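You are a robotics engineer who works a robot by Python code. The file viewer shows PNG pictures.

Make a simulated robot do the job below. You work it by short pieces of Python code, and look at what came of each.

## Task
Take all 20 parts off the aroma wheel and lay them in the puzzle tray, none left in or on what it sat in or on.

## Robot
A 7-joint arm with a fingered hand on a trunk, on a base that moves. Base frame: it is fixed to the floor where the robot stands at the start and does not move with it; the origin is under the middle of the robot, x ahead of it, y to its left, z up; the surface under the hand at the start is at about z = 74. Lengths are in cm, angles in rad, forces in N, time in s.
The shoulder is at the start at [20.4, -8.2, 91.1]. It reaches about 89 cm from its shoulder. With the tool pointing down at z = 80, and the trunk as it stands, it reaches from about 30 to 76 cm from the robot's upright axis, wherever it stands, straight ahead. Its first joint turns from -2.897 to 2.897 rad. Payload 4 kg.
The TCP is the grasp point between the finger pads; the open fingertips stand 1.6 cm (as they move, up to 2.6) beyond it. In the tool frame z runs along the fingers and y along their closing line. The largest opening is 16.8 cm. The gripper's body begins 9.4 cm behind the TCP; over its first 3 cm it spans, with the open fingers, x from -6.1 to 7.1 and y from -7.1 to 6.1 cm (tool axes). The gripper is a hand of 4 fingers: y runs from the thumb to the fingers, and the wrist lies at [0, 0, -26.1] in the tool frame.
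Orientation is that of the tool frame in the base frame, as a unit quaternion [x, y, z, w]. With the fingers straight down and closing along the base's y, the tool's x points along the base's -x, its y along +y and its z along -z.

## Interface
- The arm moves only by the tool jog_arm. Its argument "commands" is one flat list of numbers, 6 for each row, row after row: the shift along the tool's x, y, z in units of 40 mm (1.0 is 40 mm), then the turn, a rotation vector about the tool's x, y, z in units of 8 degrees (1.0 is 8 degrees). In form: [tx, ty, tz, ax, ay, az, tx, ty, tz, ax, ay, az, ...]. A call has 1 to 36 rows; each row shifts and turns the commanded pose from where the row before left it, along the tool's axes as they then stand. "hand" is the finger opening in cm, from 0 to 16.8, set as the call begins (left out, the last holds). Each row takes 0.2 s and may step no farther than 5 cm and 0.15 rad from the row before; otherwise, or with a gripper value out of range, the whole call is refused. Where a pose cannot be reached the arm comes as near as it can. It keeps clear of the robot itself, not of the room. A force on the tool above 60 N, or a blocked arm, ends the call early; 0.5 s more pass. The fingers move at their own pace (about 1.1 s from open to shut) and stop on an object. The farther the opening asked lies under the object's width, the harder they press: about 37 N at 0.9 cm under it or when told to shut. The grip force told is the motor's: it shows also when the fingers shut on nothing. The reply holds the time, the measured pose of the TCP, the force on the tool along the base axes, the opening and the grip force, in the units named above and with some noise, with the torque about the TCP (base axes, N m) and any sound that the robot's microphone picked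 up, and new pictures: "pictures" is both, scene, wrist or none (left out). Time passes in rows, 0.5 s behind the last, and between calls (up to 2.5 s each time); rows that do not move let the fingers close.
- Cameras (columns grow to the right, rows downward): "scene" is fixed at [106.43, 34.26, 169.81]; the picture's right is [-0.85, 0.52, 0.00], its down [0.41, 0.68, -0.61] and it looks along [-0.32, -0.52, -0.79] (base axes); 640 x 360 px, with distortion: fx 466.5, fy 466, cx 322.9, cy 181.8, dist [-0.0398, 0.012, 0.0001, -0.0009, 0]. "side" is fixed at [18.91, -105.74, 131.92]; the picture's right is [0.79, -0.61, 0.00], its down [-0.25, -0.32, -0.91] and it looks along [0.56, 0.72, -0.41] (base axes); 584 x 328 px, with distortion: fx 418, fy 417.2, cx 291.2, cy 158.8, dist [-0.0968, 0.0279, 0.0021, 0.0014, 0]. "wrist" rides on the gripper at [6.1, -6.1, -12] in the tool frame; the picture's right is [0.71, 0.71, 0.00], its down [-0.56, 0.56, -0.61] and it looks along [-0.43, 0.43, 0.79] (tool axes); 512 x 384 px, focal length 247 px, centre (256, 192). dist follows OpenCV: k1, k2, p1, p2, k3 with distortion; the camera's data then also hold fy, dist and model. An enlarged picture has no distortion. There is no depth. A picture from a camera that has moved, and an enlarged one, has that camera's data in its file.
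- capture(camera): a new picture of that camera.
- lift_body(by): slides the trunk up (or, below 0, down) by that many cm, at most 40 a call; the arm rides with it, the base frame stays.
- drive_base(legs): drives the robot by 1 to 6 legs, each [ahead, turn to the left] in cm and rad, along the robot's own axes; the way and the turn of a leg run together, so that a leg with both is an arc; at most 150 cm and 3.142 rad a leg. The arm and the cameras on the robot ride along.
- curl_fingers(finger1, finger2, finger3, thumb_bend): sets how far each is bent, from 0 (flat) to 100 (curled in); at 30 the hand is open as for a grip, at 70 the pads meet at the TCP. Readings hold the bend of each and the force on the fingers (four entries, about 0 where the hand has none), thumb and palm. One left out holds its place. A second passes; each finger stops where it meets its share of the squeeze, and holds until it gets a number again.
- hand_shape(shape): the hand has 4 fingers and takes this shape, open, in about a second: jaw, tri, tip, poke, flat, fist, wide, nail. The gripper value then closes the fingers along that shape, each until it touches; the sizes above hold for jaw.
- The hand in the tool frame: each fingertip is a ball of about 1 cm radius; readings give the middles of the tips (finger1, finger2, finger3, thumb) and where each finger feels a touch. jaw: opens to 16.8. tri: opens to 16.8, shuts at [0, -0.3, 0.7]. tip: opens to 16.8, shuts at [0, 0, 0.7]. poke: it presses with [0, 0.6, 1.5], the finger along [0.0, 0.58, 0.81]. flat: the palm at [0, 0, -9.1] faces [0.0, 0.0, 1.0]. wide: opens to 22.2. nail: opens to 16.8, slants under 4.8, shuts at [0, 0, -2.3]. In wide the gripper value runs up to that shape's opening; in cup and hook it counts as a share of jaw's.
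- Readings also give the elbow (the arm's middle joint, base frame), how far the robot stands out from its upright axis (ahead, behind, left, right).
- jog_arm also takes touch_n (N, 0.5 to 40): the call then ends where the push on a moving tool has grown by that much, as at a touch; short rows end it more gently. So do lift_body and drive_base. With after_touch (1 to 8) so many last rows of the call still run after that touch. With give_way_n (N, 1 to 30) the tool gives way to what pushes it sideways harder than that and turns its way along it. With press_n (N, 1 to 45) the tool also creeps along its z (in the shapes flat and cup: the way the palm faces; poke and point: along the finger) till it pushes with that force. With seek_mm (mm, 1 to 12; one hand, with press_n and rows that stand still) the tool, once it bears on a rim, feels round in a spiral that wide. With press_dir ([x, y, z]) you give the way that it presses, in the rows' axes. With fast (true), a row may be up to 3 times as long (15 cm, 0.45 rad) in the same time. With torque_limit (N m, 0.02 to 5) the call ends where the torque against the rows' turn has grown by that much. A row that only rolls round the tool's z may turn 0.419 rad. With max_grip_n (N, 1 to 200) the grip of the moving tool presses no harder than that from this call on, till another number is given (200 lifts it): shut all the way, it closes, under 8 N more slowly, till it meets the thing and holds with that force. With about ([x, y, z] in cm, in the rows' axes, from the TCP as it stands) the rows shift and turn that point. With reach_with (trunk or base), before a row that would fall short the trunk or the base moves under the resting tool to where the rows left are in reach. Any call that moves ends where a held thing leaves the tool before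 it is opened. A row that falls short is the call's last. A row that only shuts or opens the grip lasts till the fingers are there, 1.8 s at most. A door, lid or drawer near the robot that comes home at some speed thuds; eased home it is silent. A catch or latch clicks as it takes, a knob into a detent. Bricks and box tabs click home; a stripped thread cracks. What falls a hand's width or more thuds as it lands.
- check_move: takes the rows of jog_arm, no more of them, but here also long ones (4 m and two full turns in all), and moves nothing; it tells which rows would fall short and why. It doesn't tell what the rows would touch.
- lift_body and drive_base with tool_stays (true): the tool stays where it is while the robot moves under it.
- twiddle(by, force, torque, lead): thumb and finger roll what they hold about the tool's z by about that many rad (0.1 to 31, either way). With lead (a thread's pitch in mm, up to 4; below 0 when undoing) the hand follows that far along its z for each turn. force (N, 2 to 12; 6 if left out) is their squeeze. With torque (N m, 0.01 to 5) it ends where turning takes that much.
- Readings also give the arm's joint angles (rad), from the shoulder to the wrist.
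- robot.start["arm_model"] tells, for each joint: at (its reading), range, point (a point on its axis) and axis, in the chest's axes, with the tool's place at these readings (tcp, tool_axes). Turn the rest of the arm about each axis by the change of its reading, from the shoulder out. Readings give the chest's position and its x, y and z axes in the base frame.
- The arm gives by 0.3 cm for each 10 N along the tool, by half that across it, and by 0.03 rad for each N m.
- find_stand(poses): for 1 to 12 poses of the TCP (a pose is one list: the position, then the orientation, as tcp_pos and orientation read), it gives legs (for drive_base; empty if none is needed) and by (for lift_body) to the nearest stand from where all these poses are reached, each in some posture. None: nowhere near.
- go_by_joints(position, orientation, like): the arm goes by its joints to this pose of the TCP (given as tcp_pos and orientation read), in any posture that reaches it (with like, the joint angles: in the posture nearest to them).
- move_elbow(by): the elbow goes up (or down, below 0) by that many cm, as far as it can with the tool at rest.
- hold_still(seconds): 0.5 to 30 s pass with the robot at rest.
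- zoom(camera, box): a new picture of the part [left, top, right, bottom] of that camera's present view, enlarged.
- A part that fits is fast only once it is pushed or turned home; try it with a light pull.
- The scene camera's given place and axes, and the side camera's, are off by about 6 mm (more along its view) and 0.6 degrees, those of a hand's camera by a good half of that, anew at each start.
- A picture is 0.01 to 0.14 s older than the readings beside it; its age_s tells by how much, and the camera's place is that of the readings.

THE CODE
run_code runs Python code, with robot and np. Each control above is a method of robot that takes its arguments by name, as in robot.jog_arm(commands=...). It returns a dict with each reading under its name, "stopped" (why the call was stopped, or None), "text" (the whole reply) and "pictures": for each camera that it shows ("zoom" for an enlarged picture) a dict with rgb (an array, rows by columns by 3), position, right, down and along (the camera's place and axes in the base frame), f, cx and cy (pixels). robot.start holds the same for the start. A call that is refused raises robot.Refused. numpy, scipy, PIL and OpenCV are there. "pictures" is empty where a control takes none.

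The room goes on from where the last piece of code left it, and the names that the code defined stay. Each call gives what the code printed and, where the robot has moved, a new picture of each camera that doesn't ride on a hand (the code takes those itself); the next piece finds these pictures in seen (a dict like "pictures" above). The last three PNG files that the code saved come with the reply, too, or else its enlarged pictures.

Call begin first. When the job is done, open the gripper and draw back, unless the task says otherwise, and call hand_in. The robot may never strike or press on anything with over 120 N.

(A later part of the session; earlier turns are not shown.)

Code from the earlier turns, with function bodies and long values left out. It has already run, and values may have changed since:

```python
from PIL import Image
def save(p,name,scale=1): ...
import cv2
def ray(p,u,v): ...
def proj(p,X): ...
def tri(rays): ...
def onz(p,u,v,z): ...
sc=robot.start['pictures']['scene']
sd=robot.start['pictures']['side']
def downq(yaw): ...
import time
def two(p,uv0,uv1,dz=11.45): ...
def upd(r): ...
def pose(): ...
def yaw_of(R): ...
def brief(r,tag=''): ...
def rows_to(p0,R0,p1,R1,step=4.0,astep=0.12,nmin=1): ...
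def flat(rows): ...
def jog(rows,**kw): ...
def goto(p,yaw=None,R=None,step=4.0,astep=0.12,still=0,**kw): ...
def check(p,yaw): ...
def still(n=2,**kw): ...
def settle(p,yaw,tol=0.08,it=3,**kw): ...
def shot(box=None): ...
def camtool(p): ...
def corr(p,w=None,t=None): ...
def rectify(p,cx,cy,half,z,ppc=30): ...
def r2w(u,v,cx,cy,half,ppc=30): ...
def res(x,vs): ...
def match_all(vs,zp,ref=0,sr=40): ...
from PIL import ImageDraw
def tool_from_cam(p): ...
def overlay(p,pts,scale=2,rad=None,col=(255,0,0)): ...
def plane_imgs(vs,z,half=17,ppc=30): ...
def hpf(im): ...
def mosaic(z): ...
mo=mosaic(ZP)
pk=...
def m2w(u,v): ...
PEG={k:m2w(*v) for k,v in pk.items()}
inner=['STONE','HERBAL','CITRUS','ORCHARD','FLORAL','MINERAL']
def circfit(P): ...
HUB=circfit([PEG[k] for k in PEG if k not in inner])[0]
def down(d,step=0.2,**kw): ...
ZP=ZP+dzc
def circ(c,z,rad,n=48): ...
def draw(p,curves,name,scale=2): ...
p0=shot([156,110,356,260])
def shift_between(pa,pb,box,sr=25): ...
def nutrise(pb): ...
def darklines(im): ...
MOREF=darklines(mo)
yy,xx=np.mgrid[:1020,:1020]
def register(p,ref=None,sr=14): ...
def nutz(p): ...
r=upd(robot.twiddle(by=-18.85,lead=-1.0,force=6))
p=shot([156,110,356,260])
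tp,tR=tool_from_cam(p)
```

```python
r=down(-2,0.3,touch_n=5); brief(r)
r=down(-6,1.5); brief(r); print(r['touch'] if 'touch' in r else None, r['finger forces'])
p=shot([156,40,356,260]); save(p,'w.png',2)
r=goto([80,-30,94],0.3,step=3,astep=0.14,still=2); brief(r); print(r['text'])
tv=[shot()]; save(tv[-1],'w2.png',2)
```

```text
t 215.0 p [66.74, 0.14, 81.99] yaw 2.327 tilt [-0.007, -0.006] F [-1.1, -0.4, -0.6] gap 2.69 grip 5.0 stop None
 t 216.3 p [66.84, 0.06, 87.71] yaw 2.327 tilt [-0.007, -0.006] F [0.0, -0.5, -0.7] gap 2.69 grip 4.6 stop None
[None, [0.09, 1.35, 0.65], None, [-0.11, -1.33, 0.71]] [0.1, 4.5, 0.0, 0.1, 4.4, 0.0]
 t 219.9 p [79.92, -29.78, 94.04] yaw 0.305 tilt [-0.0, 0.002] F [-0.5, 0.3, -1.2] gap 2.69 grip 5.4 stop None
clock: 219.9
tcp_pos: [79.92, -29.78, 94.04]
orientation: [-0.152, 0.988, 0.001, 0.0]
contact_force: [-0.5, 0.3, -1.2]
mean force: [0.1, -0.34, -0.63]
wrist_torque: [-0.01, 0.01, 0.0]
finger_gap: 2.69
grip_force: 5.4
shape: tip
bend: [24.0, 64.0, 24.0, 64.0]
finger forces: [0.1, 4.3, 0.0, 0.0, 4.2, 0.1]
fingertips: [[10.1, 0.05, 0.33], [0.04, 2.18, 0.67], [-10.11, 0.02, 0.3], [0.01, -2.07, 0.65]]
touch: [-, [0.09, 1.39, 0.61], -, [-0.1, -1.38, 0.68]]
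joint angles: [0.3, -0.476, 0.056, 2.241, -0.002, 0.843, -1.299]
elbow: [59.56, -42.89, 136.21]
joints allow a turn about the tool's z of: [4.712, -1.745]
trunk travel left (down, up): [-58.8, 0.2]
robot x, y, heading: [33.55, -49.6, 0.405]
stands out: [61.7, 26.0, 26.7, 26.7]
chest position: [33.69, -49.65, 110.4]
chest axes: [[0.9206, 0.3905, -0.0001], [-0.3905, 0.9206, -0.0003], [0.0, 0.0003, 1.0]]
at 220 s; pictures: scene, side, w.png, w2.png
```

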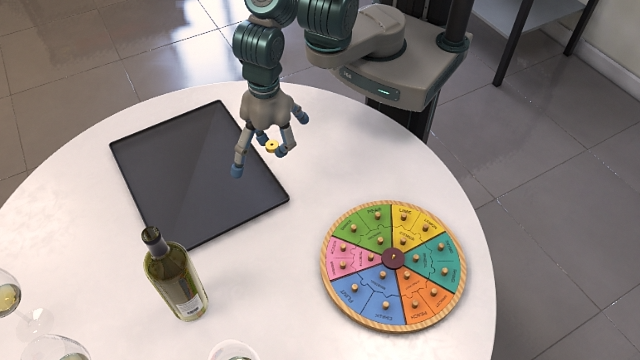

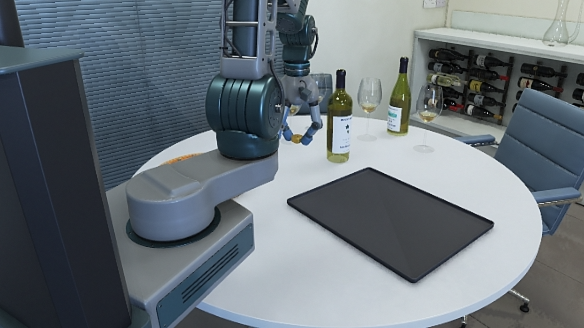

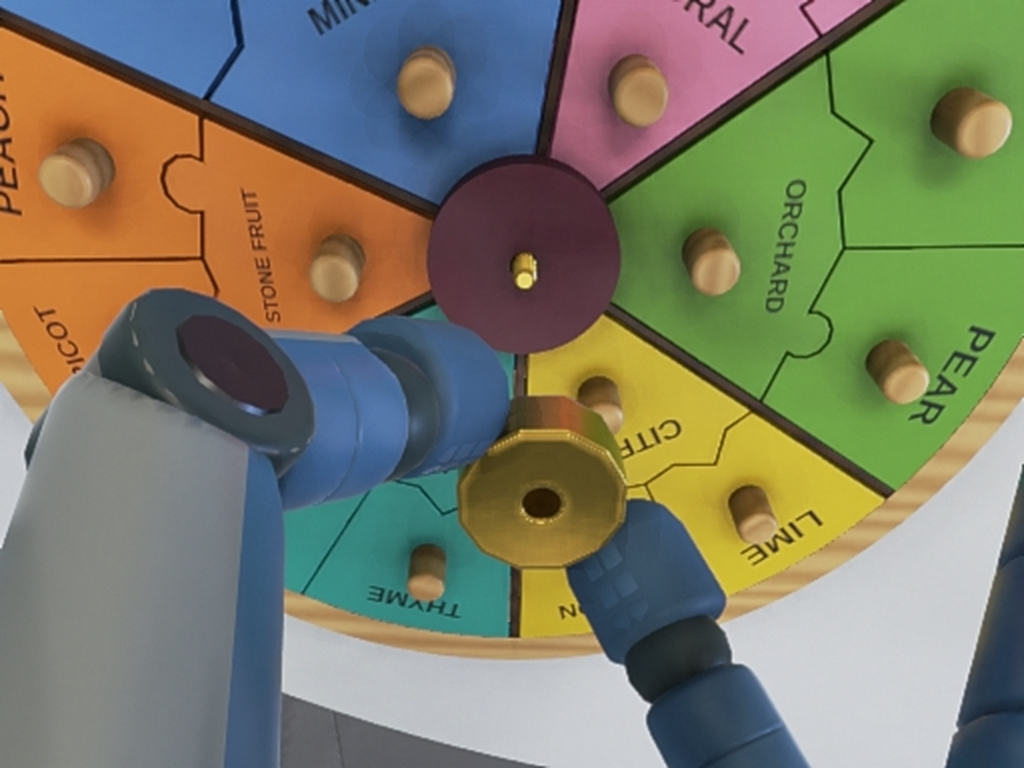

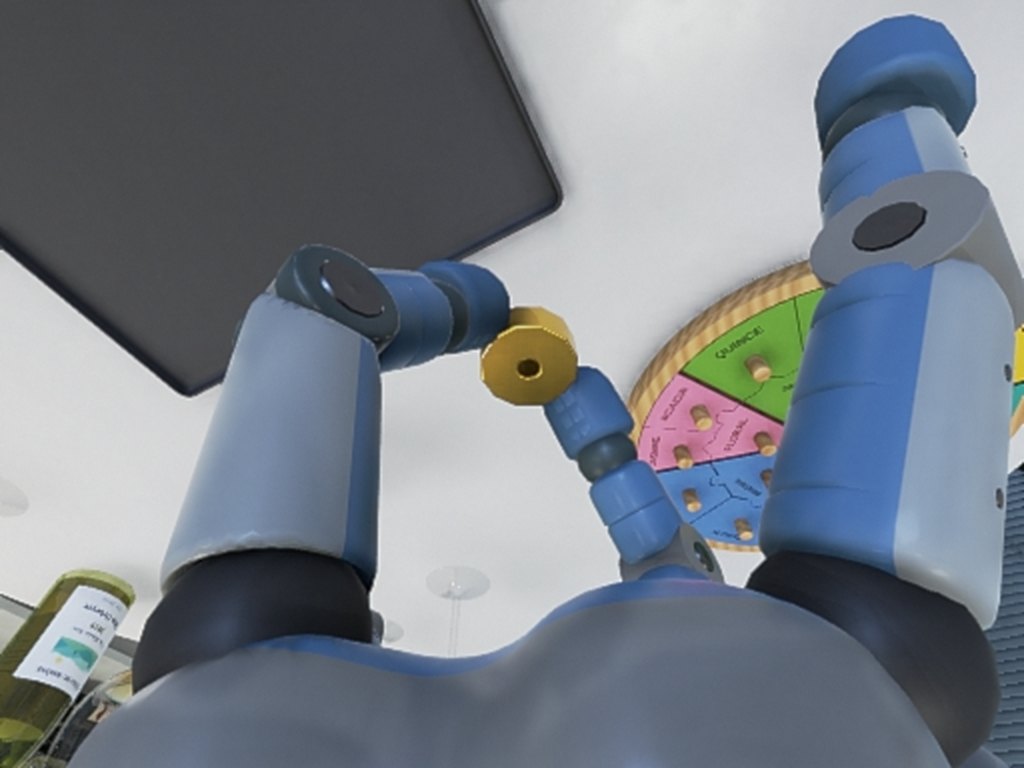

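```python
for (x,y),yaw in [((84,-42),-0.8),((84,-58),-0.8),((84,-58),-2.3),((95,-58),-2.3),((98,-58),-0.8),((96,-42),-0.8)]:
    r=goto([x,y,94],yaw,step=3,astep=0.14,still=3); brief(r)
    tv.append(shot())
ims=[rectify(corr(p),95,-48,27,75.4,10) for p in tv]+[rectify(sc,95,-48,27,75.4,10)]
Image.fromarray(np.vstack([np.hstack(ims[:4]),np.hstack(ims[4:])])).save('m.png')
```

```text
t 222.1 p [84.13, -41.96, 94.22] yaw -0.801 tilt [0.0, 0.0] F [0.1, 0.7, -0.4] gap 2.69 grip 5.1 stop None
 t 224.0 p [83.89, -58.12, 93.96] yaw -0.799 tilt [-0.003, -0.001] F [0.4, 0.6, -1.7] gap 2.69 grip 4.7 stop None
 t 226.9 p [84.07, -57.89, 94.01] yaw -2.297 tilt [0.002, 0.001] F [0.4, 0.4, -1.5] gap 2.69 grip 4.6 stop None
 t 228.8 p [95.13, -57.94, 93.71] yaw -2.306 tilt [0.003, -0.001] F [0.2, 0.3, 0.0] gap 2.69 grip 4.2 stop None
 t 231.6 p [98.12, -58.2, 94.04] yaw -0.801 tilt [-0.0, 0.004] F [0.5, 0.0, -0.6] gap 2.69 grip 4.6 stop None
 t 233.5 p [95.72, -42.21, 94.39] yaw -0.799 tilt [0.001, 0.002] F [0.1, 0.2, -0.3] gap 2.69 grip 5.0 stop None
at 234 s; pictures: scene, side
```

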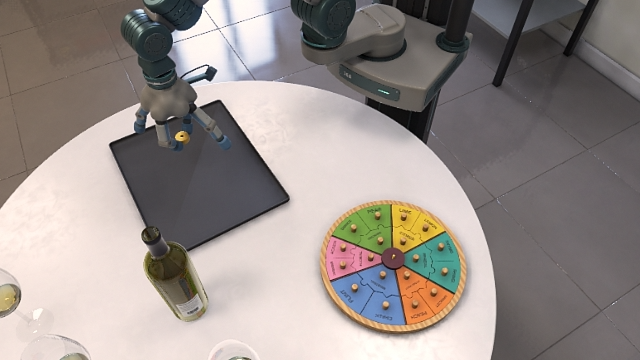

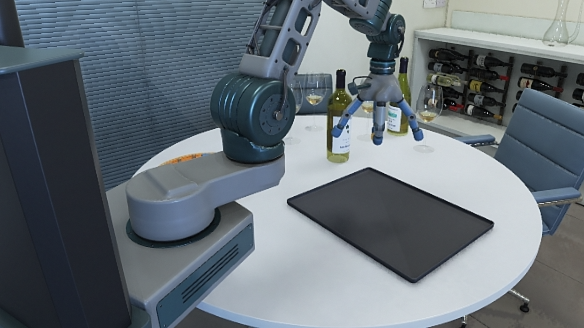

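View /workdir/runs/start0/m.png

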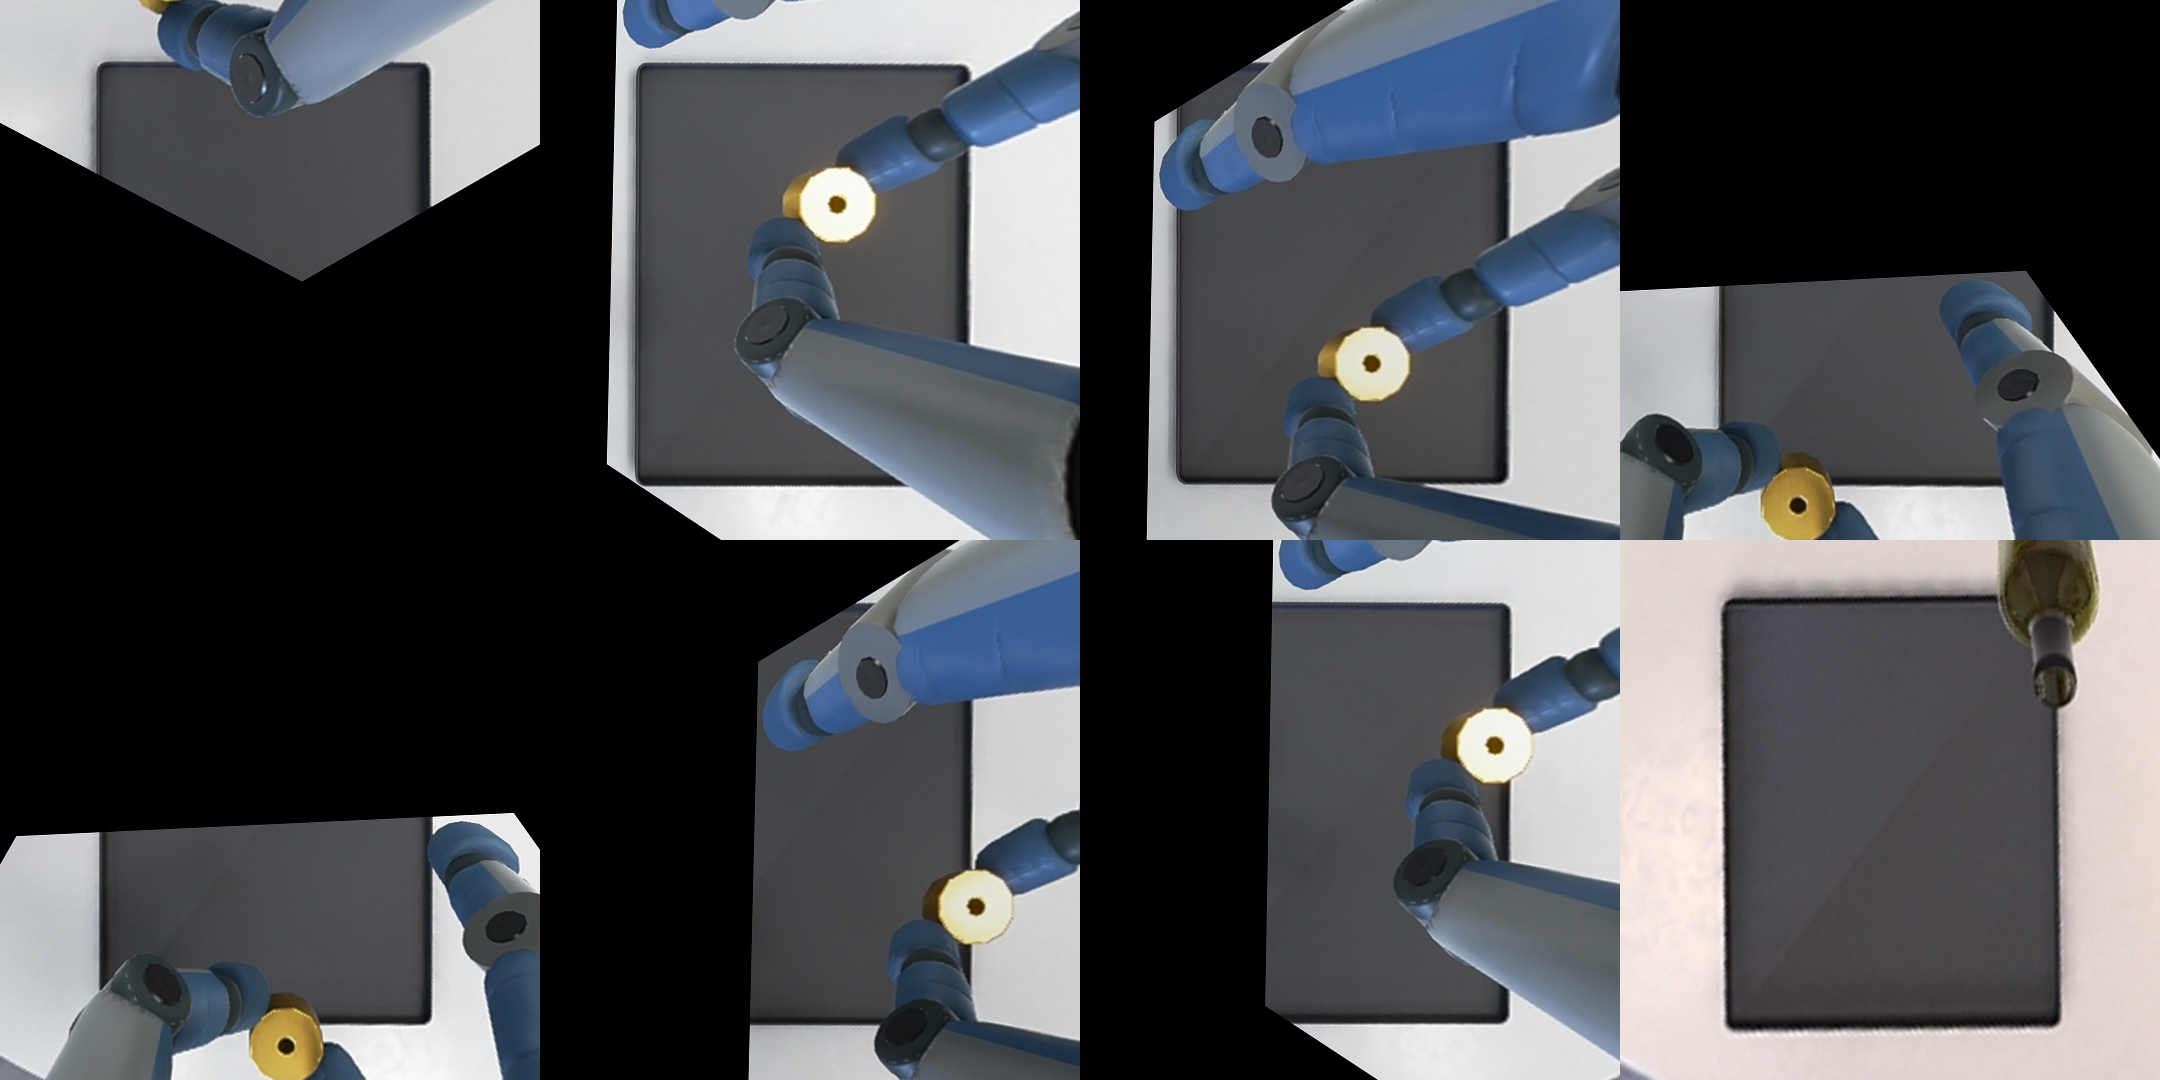

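```python
from scipy.spatial import ConvexHull
from scipy.optimize import minimize
outl={'APRICOT':[(326,98),(512,59),(509,243),(402,264)],'PEACH':[(513,59),(698,106),(614,268),(510,243)],
'FENNEL':[(134,257),(315,101),(387,270),(285,357)],'THYME':[(56,480),(133,258),(284,358),(241,487)],
'LEMON':[(100,700),(56,492),(240,499),(264,622)],'LIME':[(237,865),(101,701),(264,622),(341,716)],
'PEAR':[(493,954),(248,872),(357,724),(496,770)],'QUINCE':[(740,886),(494,954),(497,770),(639,730)],
'ACACIA':[(870,758),(751,878),(650,724),(722,656)],'JASMINE':[(937,604),(871,757),(722,656),(758,567)],
'FLINT':[(904,314),(940,592),(759,553),(741,391)],'CHALK':[(709,111),(904,313),(741,391),(626,278)],
'STONE':[(403,265),(445,229),(575,227),(613,270)],'HERBAL':[(242,487),(236,418),(318,288),(388,272)],
'CITRUS':[(342,715),(287,689),(219,560),(241,499)],'ORCHARD':[(639,730),(580,775),(410,776),(357,723)],
'FLORAL':[(758,567),(765,616),(703,717),(650,723)],'MINERAL':[(625,279),(699,313),(783,472),(759,553)]}
POLY={}
for k,pts_ in outl.items():
    P=np.array([m2w(*x) for x in pts_])
    if k in inner:
        a0,a1=[(x-HUB)/np.linalg.norm(x-HUB) for x in (P[0],P[-1])]
        P=np.vstack([P,HUB+a0*1.3,HUB+a1*1.3])
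    else:
        ex=[]
        for f_ in (1/3,2/3):
            m_=P[0]*(1-f_)+P[1]*f_-HUB; ex.append(HUB+m_/np.linalg.norm(m_)*14.95)
        P=np.vstack([P,ex])
    P=P[ConvexHull(P).vertices]; POLY[k]=P-PEG[k]
ang=np.arange(8)*np.pi/4
POLY['CAP']=np.c_[np.cos(ang),np.sin(ang)]*2.75; POLY['NUT']=np.c_[np.cos(ang),np.sin(ang)]*1.9
names=list(POLY); N=len(names); K=8
V=np.zeros((N,K,2));NR=np.zeros((N,K,2));D0=np.zeros((N,K))
for i,k in enumerate(names):
    P=POLY[k];n=len(P); E=np.roll(P,-1,0)-P; nr=np.c_[E[:,1],-E[:,0]]; nr/=np.linalg.norm(nr,axis=1)[:,None]
    idx=np.arange(K)%n; V[i]=P[idx];NR[i]=nr[idx];D0[i]=(nr*P).sum(1)[idx]
print('area',sum(ConvexHull(POLY[k]).volume for k in names))
BOX=(78.3,110.5,-68.8,-27.9); J1=np.array([39.2,-47.3])
IU,JU=np.triu_indices(N,1)
RAD=np.linalg.norm(V,axis=2).max(1)
def energy(x,g,gw,detail=False):
    x=x.reshape(N,3); t=x[:,:2]; th=x[:,2]/3.5; c,s=np.cos(th)[:,None],np.sin(th)[:,None]
    rot=lambda A:np.stack([c*A[...,0]-s*A[...,1],s*A[...,0]+c*A[...,1]],-1)
    Vr=rot(V);W=Vr+t[:,None];Nr=rot(NR);Dw=D0+(Nr*t[:,None]).sum(-1)
    near=np.linalg.norm(t[IU]-t[JU],axis=1)<RAD[IU]+RAD[JU]+g
    I=np.r_[IU[near],JU[near]];J=np.r_[JU[near],IU[near]];m=near.sum()
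    d=Nr[I]@W[J].transpose(0,2,1)-Dw[I][:,:,None]
    vi=d.argmin(2);dm=d.min(2);ei=dm.argmax(1);sep=dm.max(1);ar=np.arange(2*m);vi=vi[ar,ei]
    sel=np.where(sep[:m]>=sep[m:],np.arange(m),np.arange(m)+m)
    I,J,ei,vi,sep=I[sel],J[sel],ei[sel],vi[sel],sep[sel]
    pen=np.maximum(g-sep,0);E=(pen**2).sum();G=np.zeros((N,3));n=Nr[I,ei];v=W[J,vi];w=-2*pen
    cr=lambda a,b:a[...,0]*b[...,1]-a[...,1]*b[...,0]
    np.add.at(G,J,np.c_[n,cr(v-t[J],n)/3.5]*w[:,None]);np.add.at(G,I,-np.c_[n,cr(v-t[I],n)/3.5]*w[:,None])
    wmin=9
    for nv,off in (((1,0),BOX[0]),((-1,0),-BOX[1]),((0,1),BOX[2]),((0,-1),-BOX[3])):
        nv=np.array(nv,float);dd=W@nv-off;pe=np.maximum(gw-dd,0);E+=(pe**2).sum();wmin=min(wmin,dd.min())
        G[:,:2]+=(-2*pe).sum(1)[:,None]*nv;G[:,2]+=(-2*pe*cr(Vr,nv)).sum(1)/3.5
    rr=np.linalg.norm(t-J1,axis=1);pe=np.maximum(rr-67.8,0);E+=(pe**2).sum();G[:,:2]+=(2*pe/rr)[:,None]*(t-J1)
    if detail: return E,sep.min(),wmin,rr.max()
    return E,G.ravel()
rng=np.random.default_rng(1)
def relax(x,g,gw,it=120):
    s_=minimize(energy,x.ravel(),args=(g,gw),jac=True,method='L-BFGS-B',options={'maxiter':it});return s_.x.reshape(N,3),s_.fun
def hop(x,g,gw,T):
    x,E=relax(x,g,gw);t0=time.time();n=0
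    while time.time()-t0<T and E>1e-3:
        y=x.copy();u=rng.random();i,j=rng.choice(N,2,replace=False)
        if u<0.5: y[[i,j],:2]=y[[j,i],:2]; y[i,2]=rng.uniform(0,22);y[j,2]=rng.uniform(0,22)
        elif u<0.85: y[i,2]=rng.uniform(0,22)
        else: y+=rng.normal(0,0.7,y.shape)
        y,E2=relax(y,g,gw,70);n+=1
        if E2<E*1.03: x,E=y,E2
    return x,E,n
x0=np.c_[rng.uniform(82,106,N),rng.uniform(-65,-31,N),rng.uniform(0,22,N)]
xl,E,n=hop(x0,1.2,1.0,45); print(E,n,energy(xl,1.2,1.0,True))
def placed(k,x,y,th):
    c,s=np.cos(th),np.sin(th);return POLY[k]@np.array([[c,s],[-s,c]])+[x,y]
def show(xl,name='lay.png'):
    im=Image.new('RGB',(760,920),'white');d=ImageDraw.Draw(im);f=lambda P:[((x-75)*20,(-25-y)*20) for x,y in P]
    d.polygon(f([(BOX[0],BOX[2]),(BOX[1],BOX[2]),(BOX[1],BOX[3]),(BOX[0],BOX[3])]),outline='black')
    for k,(x,y,th) in zip(names,xl):
        d.polygon(f(placed(k,x,y,th/3.5)),outline='blue');u,v=f([(x,y)])[0];d.ellipse([u-12,v-12,u+12,v+12],outline='red');d.text((u-20,v+14),k,fill='black')
    im.save(name)
show(xl)
```

```text
area 721.9325426686772
6.478922467767835e-05 15 (np.float64(6.478922467767835e-05), np.float64(1.1963926122946908), np.float64(0.998251326909525), np.float64(67.80193205415252))
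at 234 s; pictures: lay.png
```

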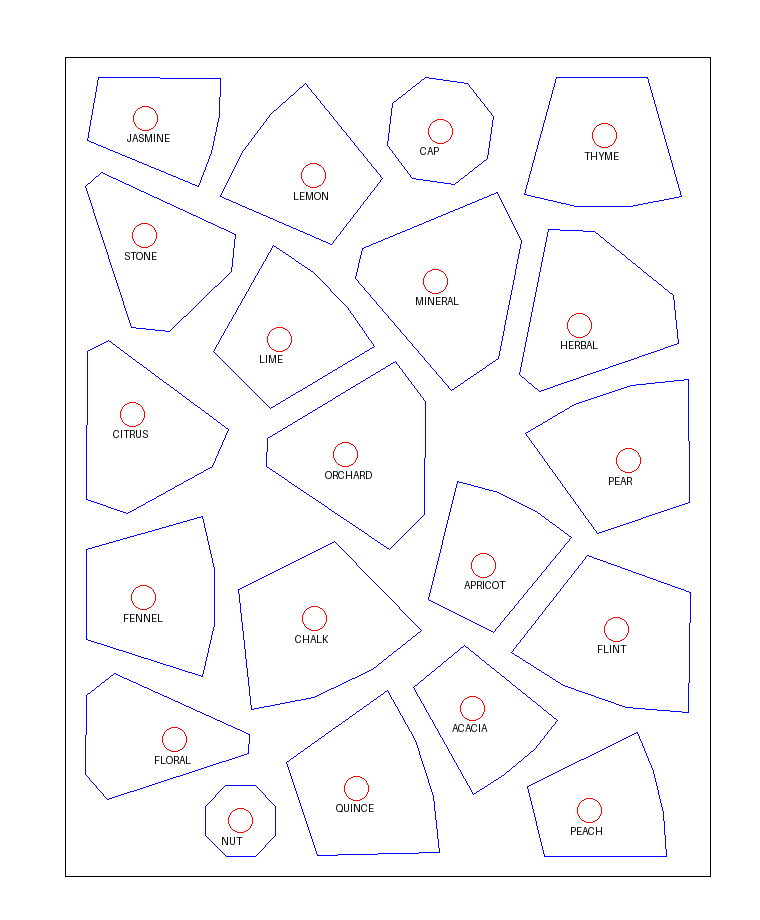

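```python
xl2,E,n=hop(xl,1.65,1.25,70); print(E,n,energy(xl2,1.65,1.25,True)); show(xl2)
LAY={k:np.array([x,y,(th/3.5+np.pi)%(2*np.pi)-np.pi]) for k,(x,y,th) in zip(names,xl2)}
for k,v in LAY.items(): print(k,v,round(np.linalg.norm(v[:2]-J1),1))
```

```text
0.9605757194471269 748 (np.float64(0.9605757194471269), np.float64(1.3949490681648058), np.float64(1.0760626842094325), np.float64(67.85246025557791))
APRICOT [ 98.94 -52.01  -0.72] 59.9
PEACH [ 82.48 -31.61  -1.54] 46.0
FENNEL [ 82.37 -54.74  -2.27] 43.8
THYME [ 87.95 -40.93  -1.94] 49.2
LEMON [105.46 -32.68   2.92] 67.9
LIME [ 83.06 -47.12  -0.68] 43.9
PEAR [ 90.53 -32.66   1.63] 53.4
QUINCE [ 91.91 -64.25   1.58] 55.4
ACACIA [ 81.62 -39.58   2.16] 43.1
JASMINE [106.58 -39.51  -2.8 ] 67.8
FLINT [105.56 -55.65  -2.09] 66.9
CHALK [ 92.89 -47.4   -2.97] 53.7
STONE [104.5  -65.58  -1.14] 67.8
HERBAL [106.59 -47.88  -0.51] 67.4
CITRUS [ 98.51 -60.82   1.88] 60.8
ORCHARD [ 91.45 -55.73  -1.54] 52.9
FLORAL [ 81.24 -63.59   1.82] 45.1
MINERAL [ 97.35 -39.66  -0.74] 58.7
CAP [ 98.5  -31.63  -2.78] 61.3
NUT [ 85.86 -65.89  -1.11] 50.2
at 234 s; pictures: lay.png
```

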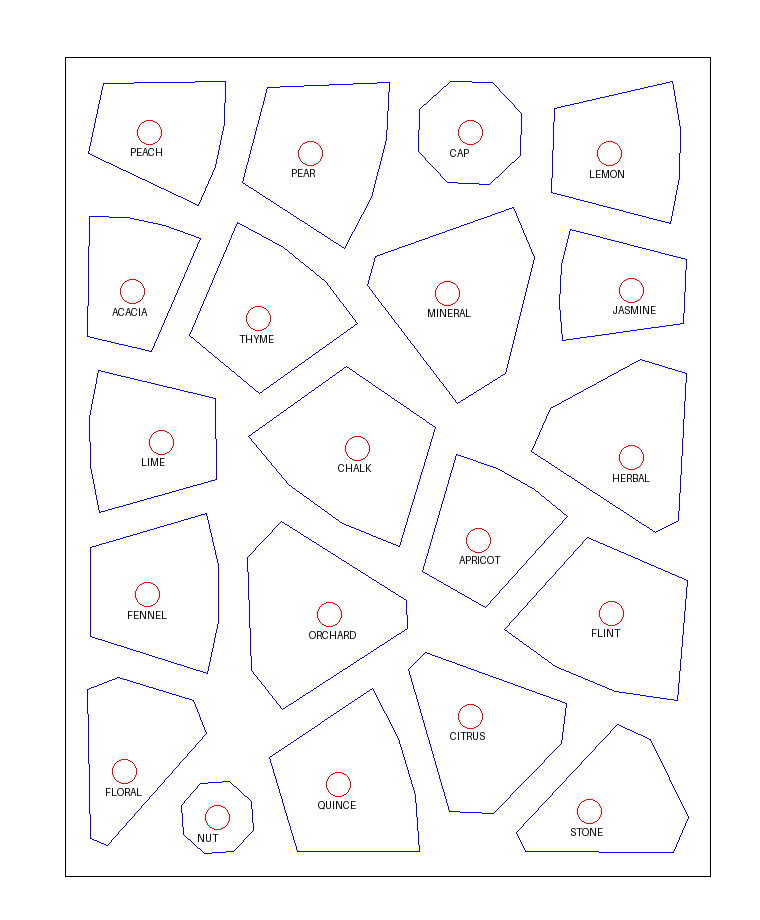

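```python
t=LAY['NUT'][:2]
r=goto([*t,86],-1.57,step=3,astep=0.14); brief(r)
r=goto([*t,78.2],-1.57,step=2,still=1); brief(r)
r=goto([*t,77.6],-1.57,still=2); brief(r)
r=down(2.4,0.15,touch_n=2); brief(r)
r=still(3); print(r['text'])
p=shot([156,110,356,260]); print(tool_from_cam(p)[0]); save(p,'w.png',2)
save(robot.zoom(camera='side',box=[380,215,470,275])['pictures']['zoom'],'z.png',1.5)
```

```text
t 235.8 p [85.94, -65.79, 85.93] yaw -1.569 tilt [-0.003, -0.0] F [0.2, 0.3, -0.1] gap 2.69 grip 4.8 stop None
 t 237.1 p [85.79, -65.96, 78.31] yaw -1.568 tilt [0.001, -0.004] F [0.5, 0.3, -1.2] gap 2.69 grip 5.1 stop None
 t 238.0 p [85.77, -65.86, 77.51] yaw -1.568 tilt [0.001, -0.004] F [-0.3, 0.1, -0.8] gap 2.69 grip 5.2 stop None
 t 240.8 p [85.9, -65.89, 76.08] yaw -1.568 tilt [0.001, -0.004] F [0.1, 0.2, 1.6] gap 2.68 grip 4.7 stop stopped in row 12: the force on the tool changed by as much as was asked; the commanded pose now lies on the row's line, as far along as the tool got
clock: 241.5
tcp_pos: [86.05, -65.74, 76.12]
orientation: [0.706, 0.708, -0.001, 0.002]
contact_force: [-0.6, -0.2, 1.0]
mean force: [0.08, -0.43, 0.72]
wrist_torque: [0.0, -0.02, 0.0]
finger_gap: 2.65
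grip_force: 5.2
shape: tip
bend: [24.0, 64.0, 23.0, 64.0]
finger forces: [0.1, 5.2, 0.1, 0.0, 4.0, 0.1]
fingertips: [[10.1, 0.05, 0.33], [0.04, 2.18, 0.67], [-10.26, -0.05, 0.33], [0.01, -2.07, 0.65]]
touch: [-, [0.09, 1.59, 0.88], -, [-0.14, -1.3, 0.56]]
joint angles: [0.733, 0.065, 0.724, 2.051, 0.005, 0.363, -0.4]
elbow: [73.13, -60.56, 127.42]
joints allow a turn about the tool's z of: [3.665, -2.793]
trunk travel left (down, up): [-58.8, 0.2]
robot x, y, heading: [33.55, -49.6, 0.405]
stands out: [48.9, 26.0, 26.7, 46.3]
chest position: [33.64, -49.58, 110.39]
chest axes: [[0.9206, 0.3905, 0.0], [-0.3905, 0.9206, 0.0001], [0.0, 0.0, 1.0]]
[ 85.85 -65.93  76.01]
at 242 s; pictures: scene, side, w.png, z.png
```

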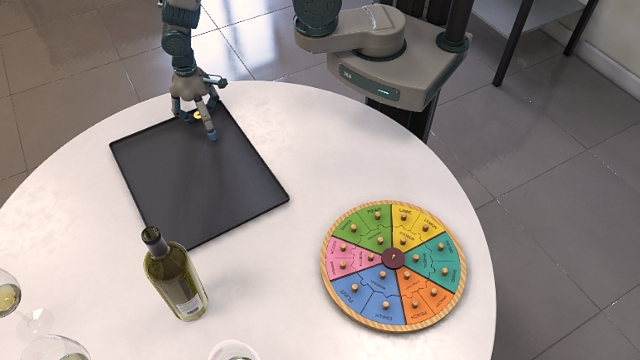

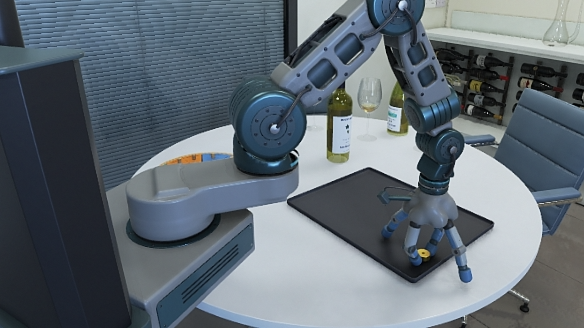

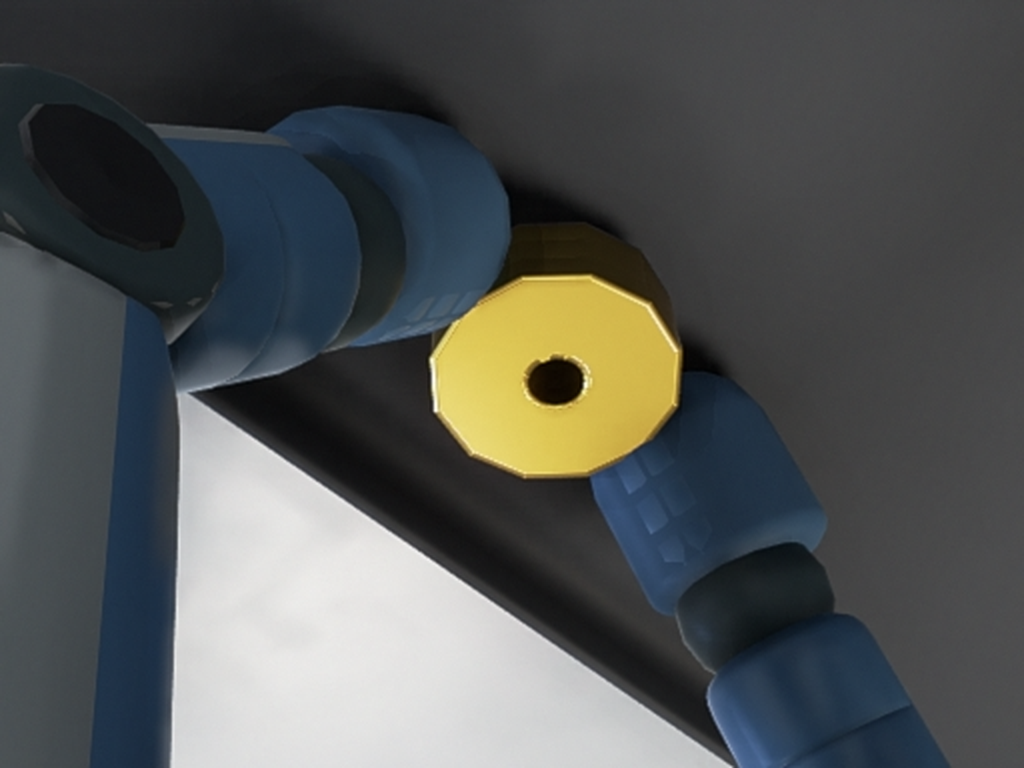

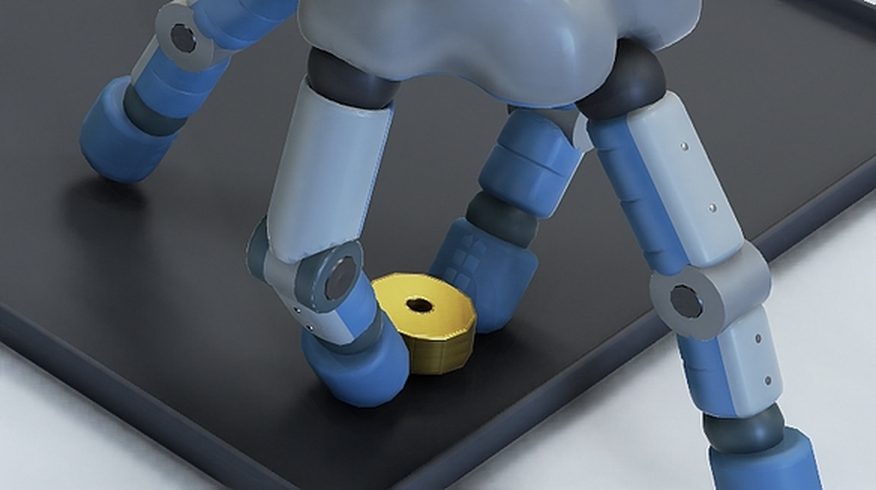

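```python
ZF=74.45
r=still(3,hand=3.8); brief(r)
r=down(-3,0.75); brief(r)
save(robot.zoom(camera='side',box=[380,215,470,275])['pictures']['zoom'],'z.png',1.5)
r=down(-8,4); brief(r)
r=goto([70,-25,88],0.0,astep=0.14,hand=6.2); brief(r)
r=goto([*HUB,84],0.48,astep=0.14,still=1); brief(r)
r=goto([*HUB,80.5],0.48,still=2); brief(r); print(r['fingertips'])
def tcp_est(p):
    q,s_=register(p); tp,tR=tool_from_cam(p)
    return tp+(0 if s_ is None else s_),tR,q,s_
p=shot([136,70,376,250]); tp,tR,q,s_=tcp_est(p); print(tp,s_)
draw(q,[circ(HUB,ZP+0.8,0.3),circ(HUB,ZP+0.8,2.55),circ(HUB,ZP,2.55)],'w.png')
```

```text
t 242.9 p [86.06, -65.75, 76.12] yaw -1.568 tilt [0.001, -0.004] F [0.2, 0.2, -0.5] gap 3.76 grip 0.1 stop None
 t 244.2 p [85.95, -65.81, 79.19] yaw -1.568 tilt [0.001, -0.004] F [-0.2, -0.3, 0.5] gap 3.77 grip 0.2 stop None
 t 245.1 p [86.03, -65.84, 86.87] yaw -1.568 tilt [0.0, -0.003] F [0.5, -0.7, -0.3] gap 3.77 grip 0.1 stop None
 t 248.1 p [70.1, -24.92, 88.05] yaw 0.002 tilt [0.002, 0.002] F [0.6, 0.0, 0.2] gap 6.1 grip 0.1 stop None
 t 250.0 p [66.85, -0.09, 84.12] yaw 0.471 tilt [-0.003, -0.005] F [0.2, -0.1, -0.5] gap 6.1 grip 0.1 stop None
 t 250.9 p [66.74, 0.19, 80.52] yaw 0.481 tilt [0.005, 0.003] F [0.1, 0.5, 0.0] gap 6.1 grip 0.0 stop None
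[[12.36, 0.03, -1.33], [0.0, 4.06, 0.6], [-12.5, 0.02, -1.32], [-0.05, -3.94, 0.7]]
[66.63  0.19 80.46] [-0.03  0.05  0.  ]
at 251 s; pictures: scene, side, z.png, w.png
```

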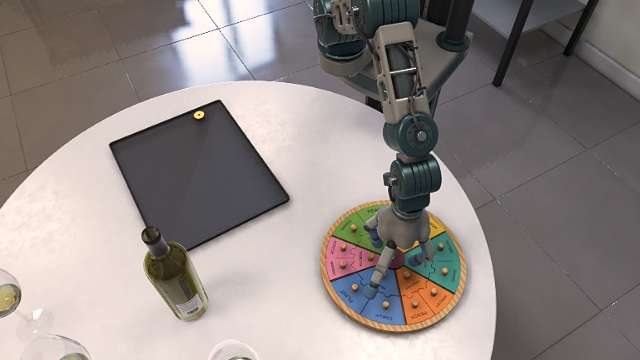

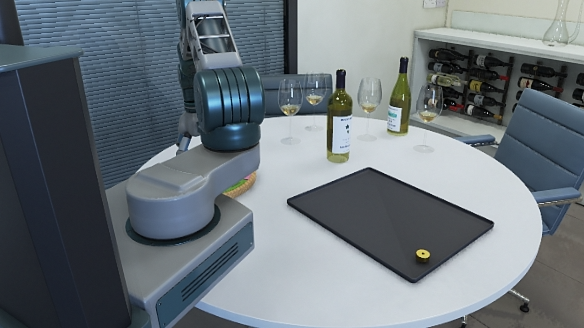

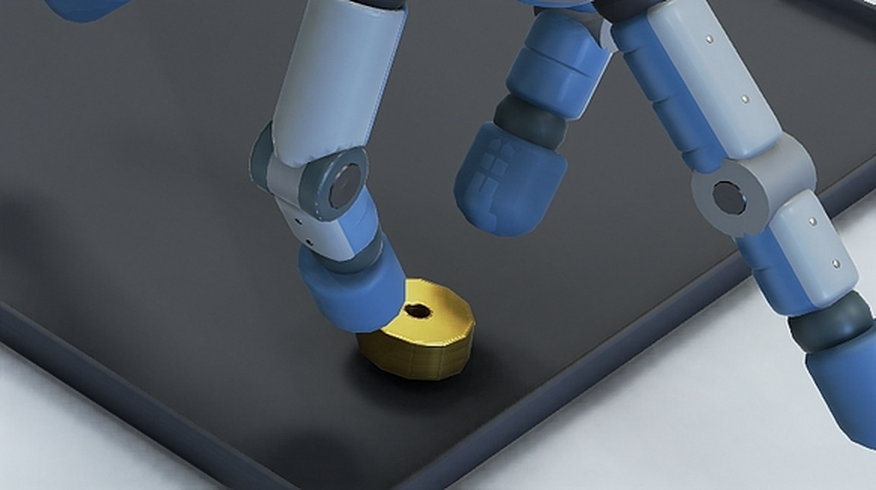

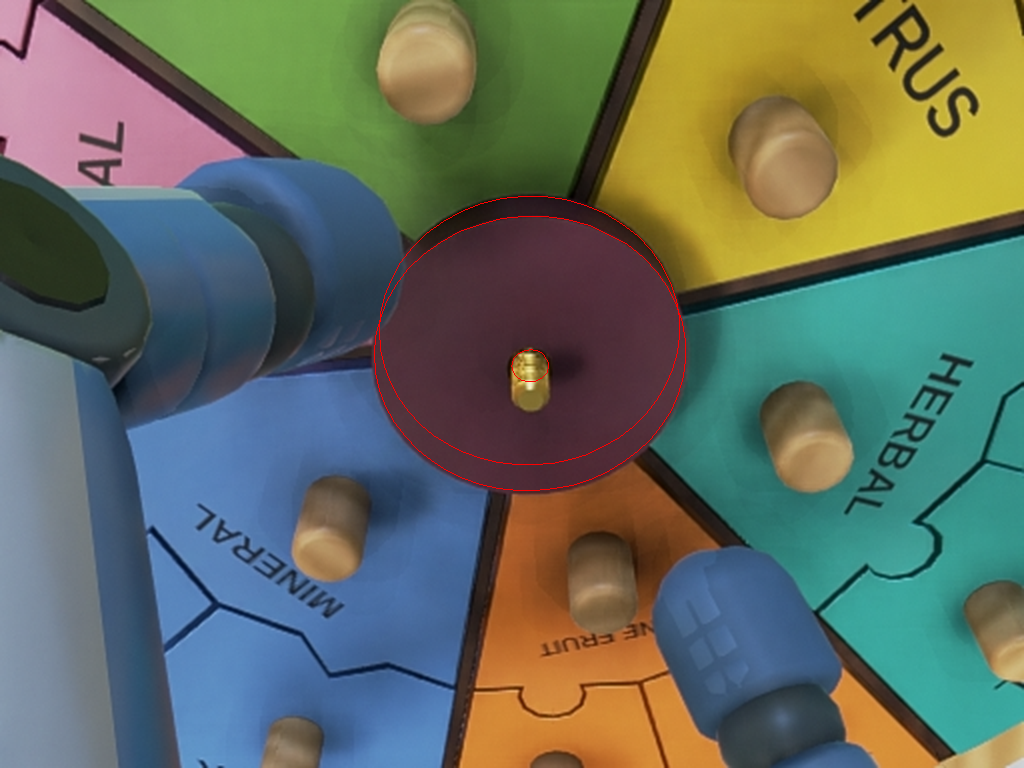

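```python
def shiftw(d,extra=0,**kw):
    R=pose()[1]; return jog([list(R.inv().apply(d)/4)+[0,0,0]]+[[0]*6]*extra,**kw)
r=shiftw([HUB[0]-tp[0],HUB[1]-tp[1],-1.5]); brief(r)
r=down(1.4,0.12,touch_n=2); brief(r); print(r.get('touch'))
r=still(1,hand=0,max_grip_n=7); brief(r)
r=still(3); print(r['tcp_pos'],r['mean force'],r['finger forces'],r['fingertips'],r.get('touch'),r['finger_gap'])
r=down(-0.6,0.15,touch_n=6); brief(r)
r=still(3); print(r['tcp_pos'],r['mean force'],r['finger forces'],r['fingertips'],r.get('touch'),r['finger_gap'])
p=shot([136,70,376,250]); tp,tR,q,s_=tcp_est(p); print(tp,s_)
draw(q,[circ(HUB,ZP+0.8,0.3),circ(HUB,ZP+0.8,2.55),circ(HUB,ZP,2.55)],'w.png')
```

```text
t 251.5 p [66.65, 0.28, 79.07] yaw 0.481 tilt [0.005, 0.005] F [-0.3, -0.5, -0.2] gap 6.1 grip 0.0 stop None
 t 254.1 p [66.84, 0.34, 78.19] yaw 0.481 tilt [0.005, 0.005] F [0.5, -0.2, 0.0] gap 6.13 grip 0.1 stop stopped in row 11: the force on the tool changed by as much as was asked; the commanded pose now lies on the row's line, as far along as the tool got
None
 t 255.6 p [66.97, 0.38, 78.42] yaw 0.481 tilt [0.004, 0.007] F [1.6, 0.1, 4.5] gap 4.47 grip 4.5 stop None
[67.05, 0.29, 78.59] [1.04, -0.11, 5.86] [0.0, 4.9, 0.1, 0.1, 7.5, 0.0] [[10.16, -0.03, 0.3], [0.02, 2.62, 0.47], [-10.01, 0.02, 0.34], [0.07, -2.48, 0.46]] [None, [0.09, 2.56, 1.58], None, [0.08, -2.55, 1.46]] 4.05
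 t 258.4 p [66.92, 0.36, 78.83] yaw 0.481 tilt [0.003, 0.003] F [-0.2, 0.2, 1.4] gap 3.09 grip 0.1 stop stopped in row 4: the held thing left the tool; the commanded pose is now the measured one
   >> stopped in row 4: the held thing left the tool; the commanded pose is now the measured one
[66.91, 0.37, 78.86] [-0.49, 0.99, 1.61] [0.0, 8.1, 0.0, 0.0, 6.4, 0.1] [[10.89, 0.0, -0.17], [0.08, 2.39, 0.82], [-10.88, -0.04, -0.12], [-0.07, -2.69, 0.65]] [None, [0.23, 2.3, 1.72], None, [0.16, -2.73, 1.72]] 2.92
[66.86  0.34 78.8 ] [0.   0.07 0.  ]
at 260 s; pictures: scene, side, w.png
```

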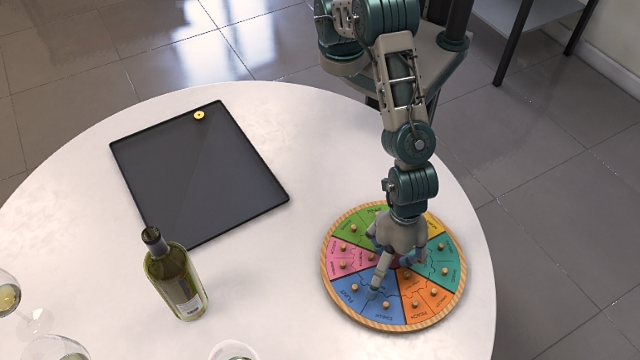

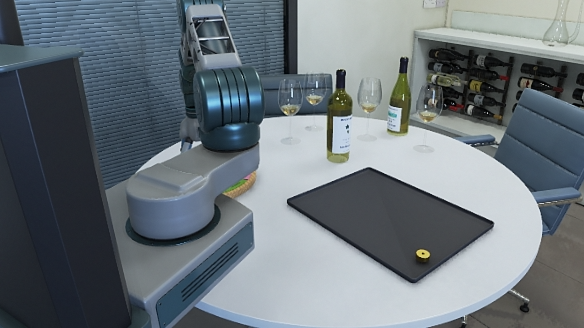

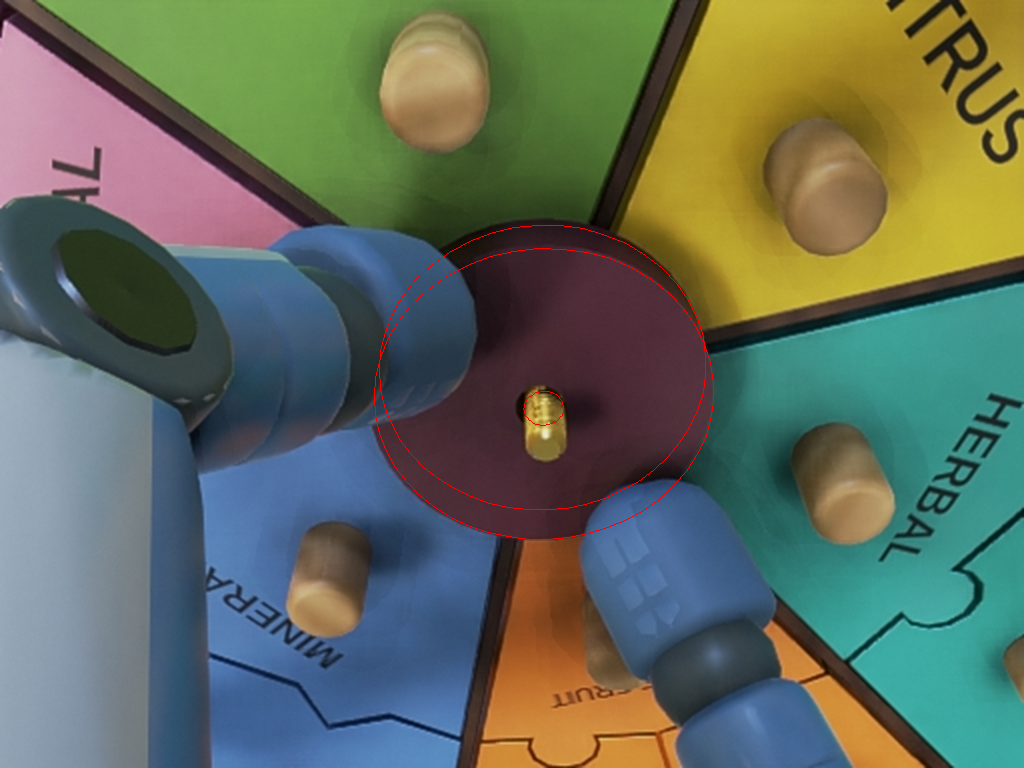

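```python
r=down(-1.0,0.5); r=still(2,hand=6.0)
r=goto([*HUB,85],0.48); brief(r)
r=goto([72,-30,84],-0.9,astep=0.14); brief(r)
r=upd(robot.hand_shape(shape='nail')); print(r['fingertips'],r['bend'])
ims=[]
for g in [7,6,5.5,5.1,4.7,4.0]:
    r=still(1,hand=g); r=still(2); print(g,r['finger_gap'],r['fingertips'],r['bend'])
    tp=np.array(r['tcp_pos']); u,v=proj(sd,tp+[0,0,1.5])[0]
    ims.append(robot.zoom(camera='side',box=[u-40,v-25,u+40,v+20])['pictures']['zoom']['rgb'])
Image.fromarray(np.vstack([np.hstack(ims[:3]),np.hstack(ims[3:])])).save('nail.png')
save(shot([136,70,376,250]),'w.png',2)
```

```text
t 263.1 p [66.88, -0.03, 85.02] yaw 0.481 tilt [0.0, -0.002] F [-0.8, 0.3, -0.5] gap 6.14 grip 0.1 stop None
 t 265.6 p [71.83, -29.65, 83.89] yaw -0.905 tilt [0.004, 0.003] F [-0.6, 0.6, -0.2] gap 6.14 grip 0.1 stop None
[[12.37, 0.04, -1.32], [-0.04, 9.19, 0.69], [-12.39, -0.03, -1.28], [-0.05, -9.27, 0.73]] [4.0, 31.0, 4.0, 30.0]
7 7.03 [[12.37, 0.04, -1.32], [0.03, 4.46, 0.52], [-12.39, -0.03, -1.28], [0.03, -4.5, 0.53]] [4.0, 54.0, 4.0, 51.0]
6 6.03 [[12.46, 0.0, -1.17], [0.02, 3.87, -0.76], [-12.36, 0.09, -1.31], [0.01, -3.99, -0.86]] [5.0, 58.0, 5.0, 45.0]
5.5 5.49 [[12.37, -0.01, -1.24], [0.1, 3.73, -1.4], [-12.41, 0.01, -1.34], [0.08, -3.69, -1.5]] [4.0, 60.0, 5.0, 45.0]
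5.1 5.14 [[12.42, -0.06, -1.22], [-0.05, 3.38, -1.88], [-12.3, 0.05, -1.2], [0.03, -3.5, -1.87]] [5.0, 62.0, 6.0, 45.0]
4.7 4.72 [[12.4, 0.02, -1.27], [-0.06, 3.29, -2.32], [-12.38, 0.09, -1.25], [-0.04, -3.38, -2.31]] [5.0, 64.0, 5.0, 45.0]
4.0 3.98 [[12.38, 0.01, -1.19], [-0.08, 2.97, -2.45], [-12.46, 0.06, -1.22], [-0.01, -2.87, -2.31]] [5.0, 67.0, 5.0, 45.0]
at 278 s; pictures: scene, side, nail.png, w.png
```

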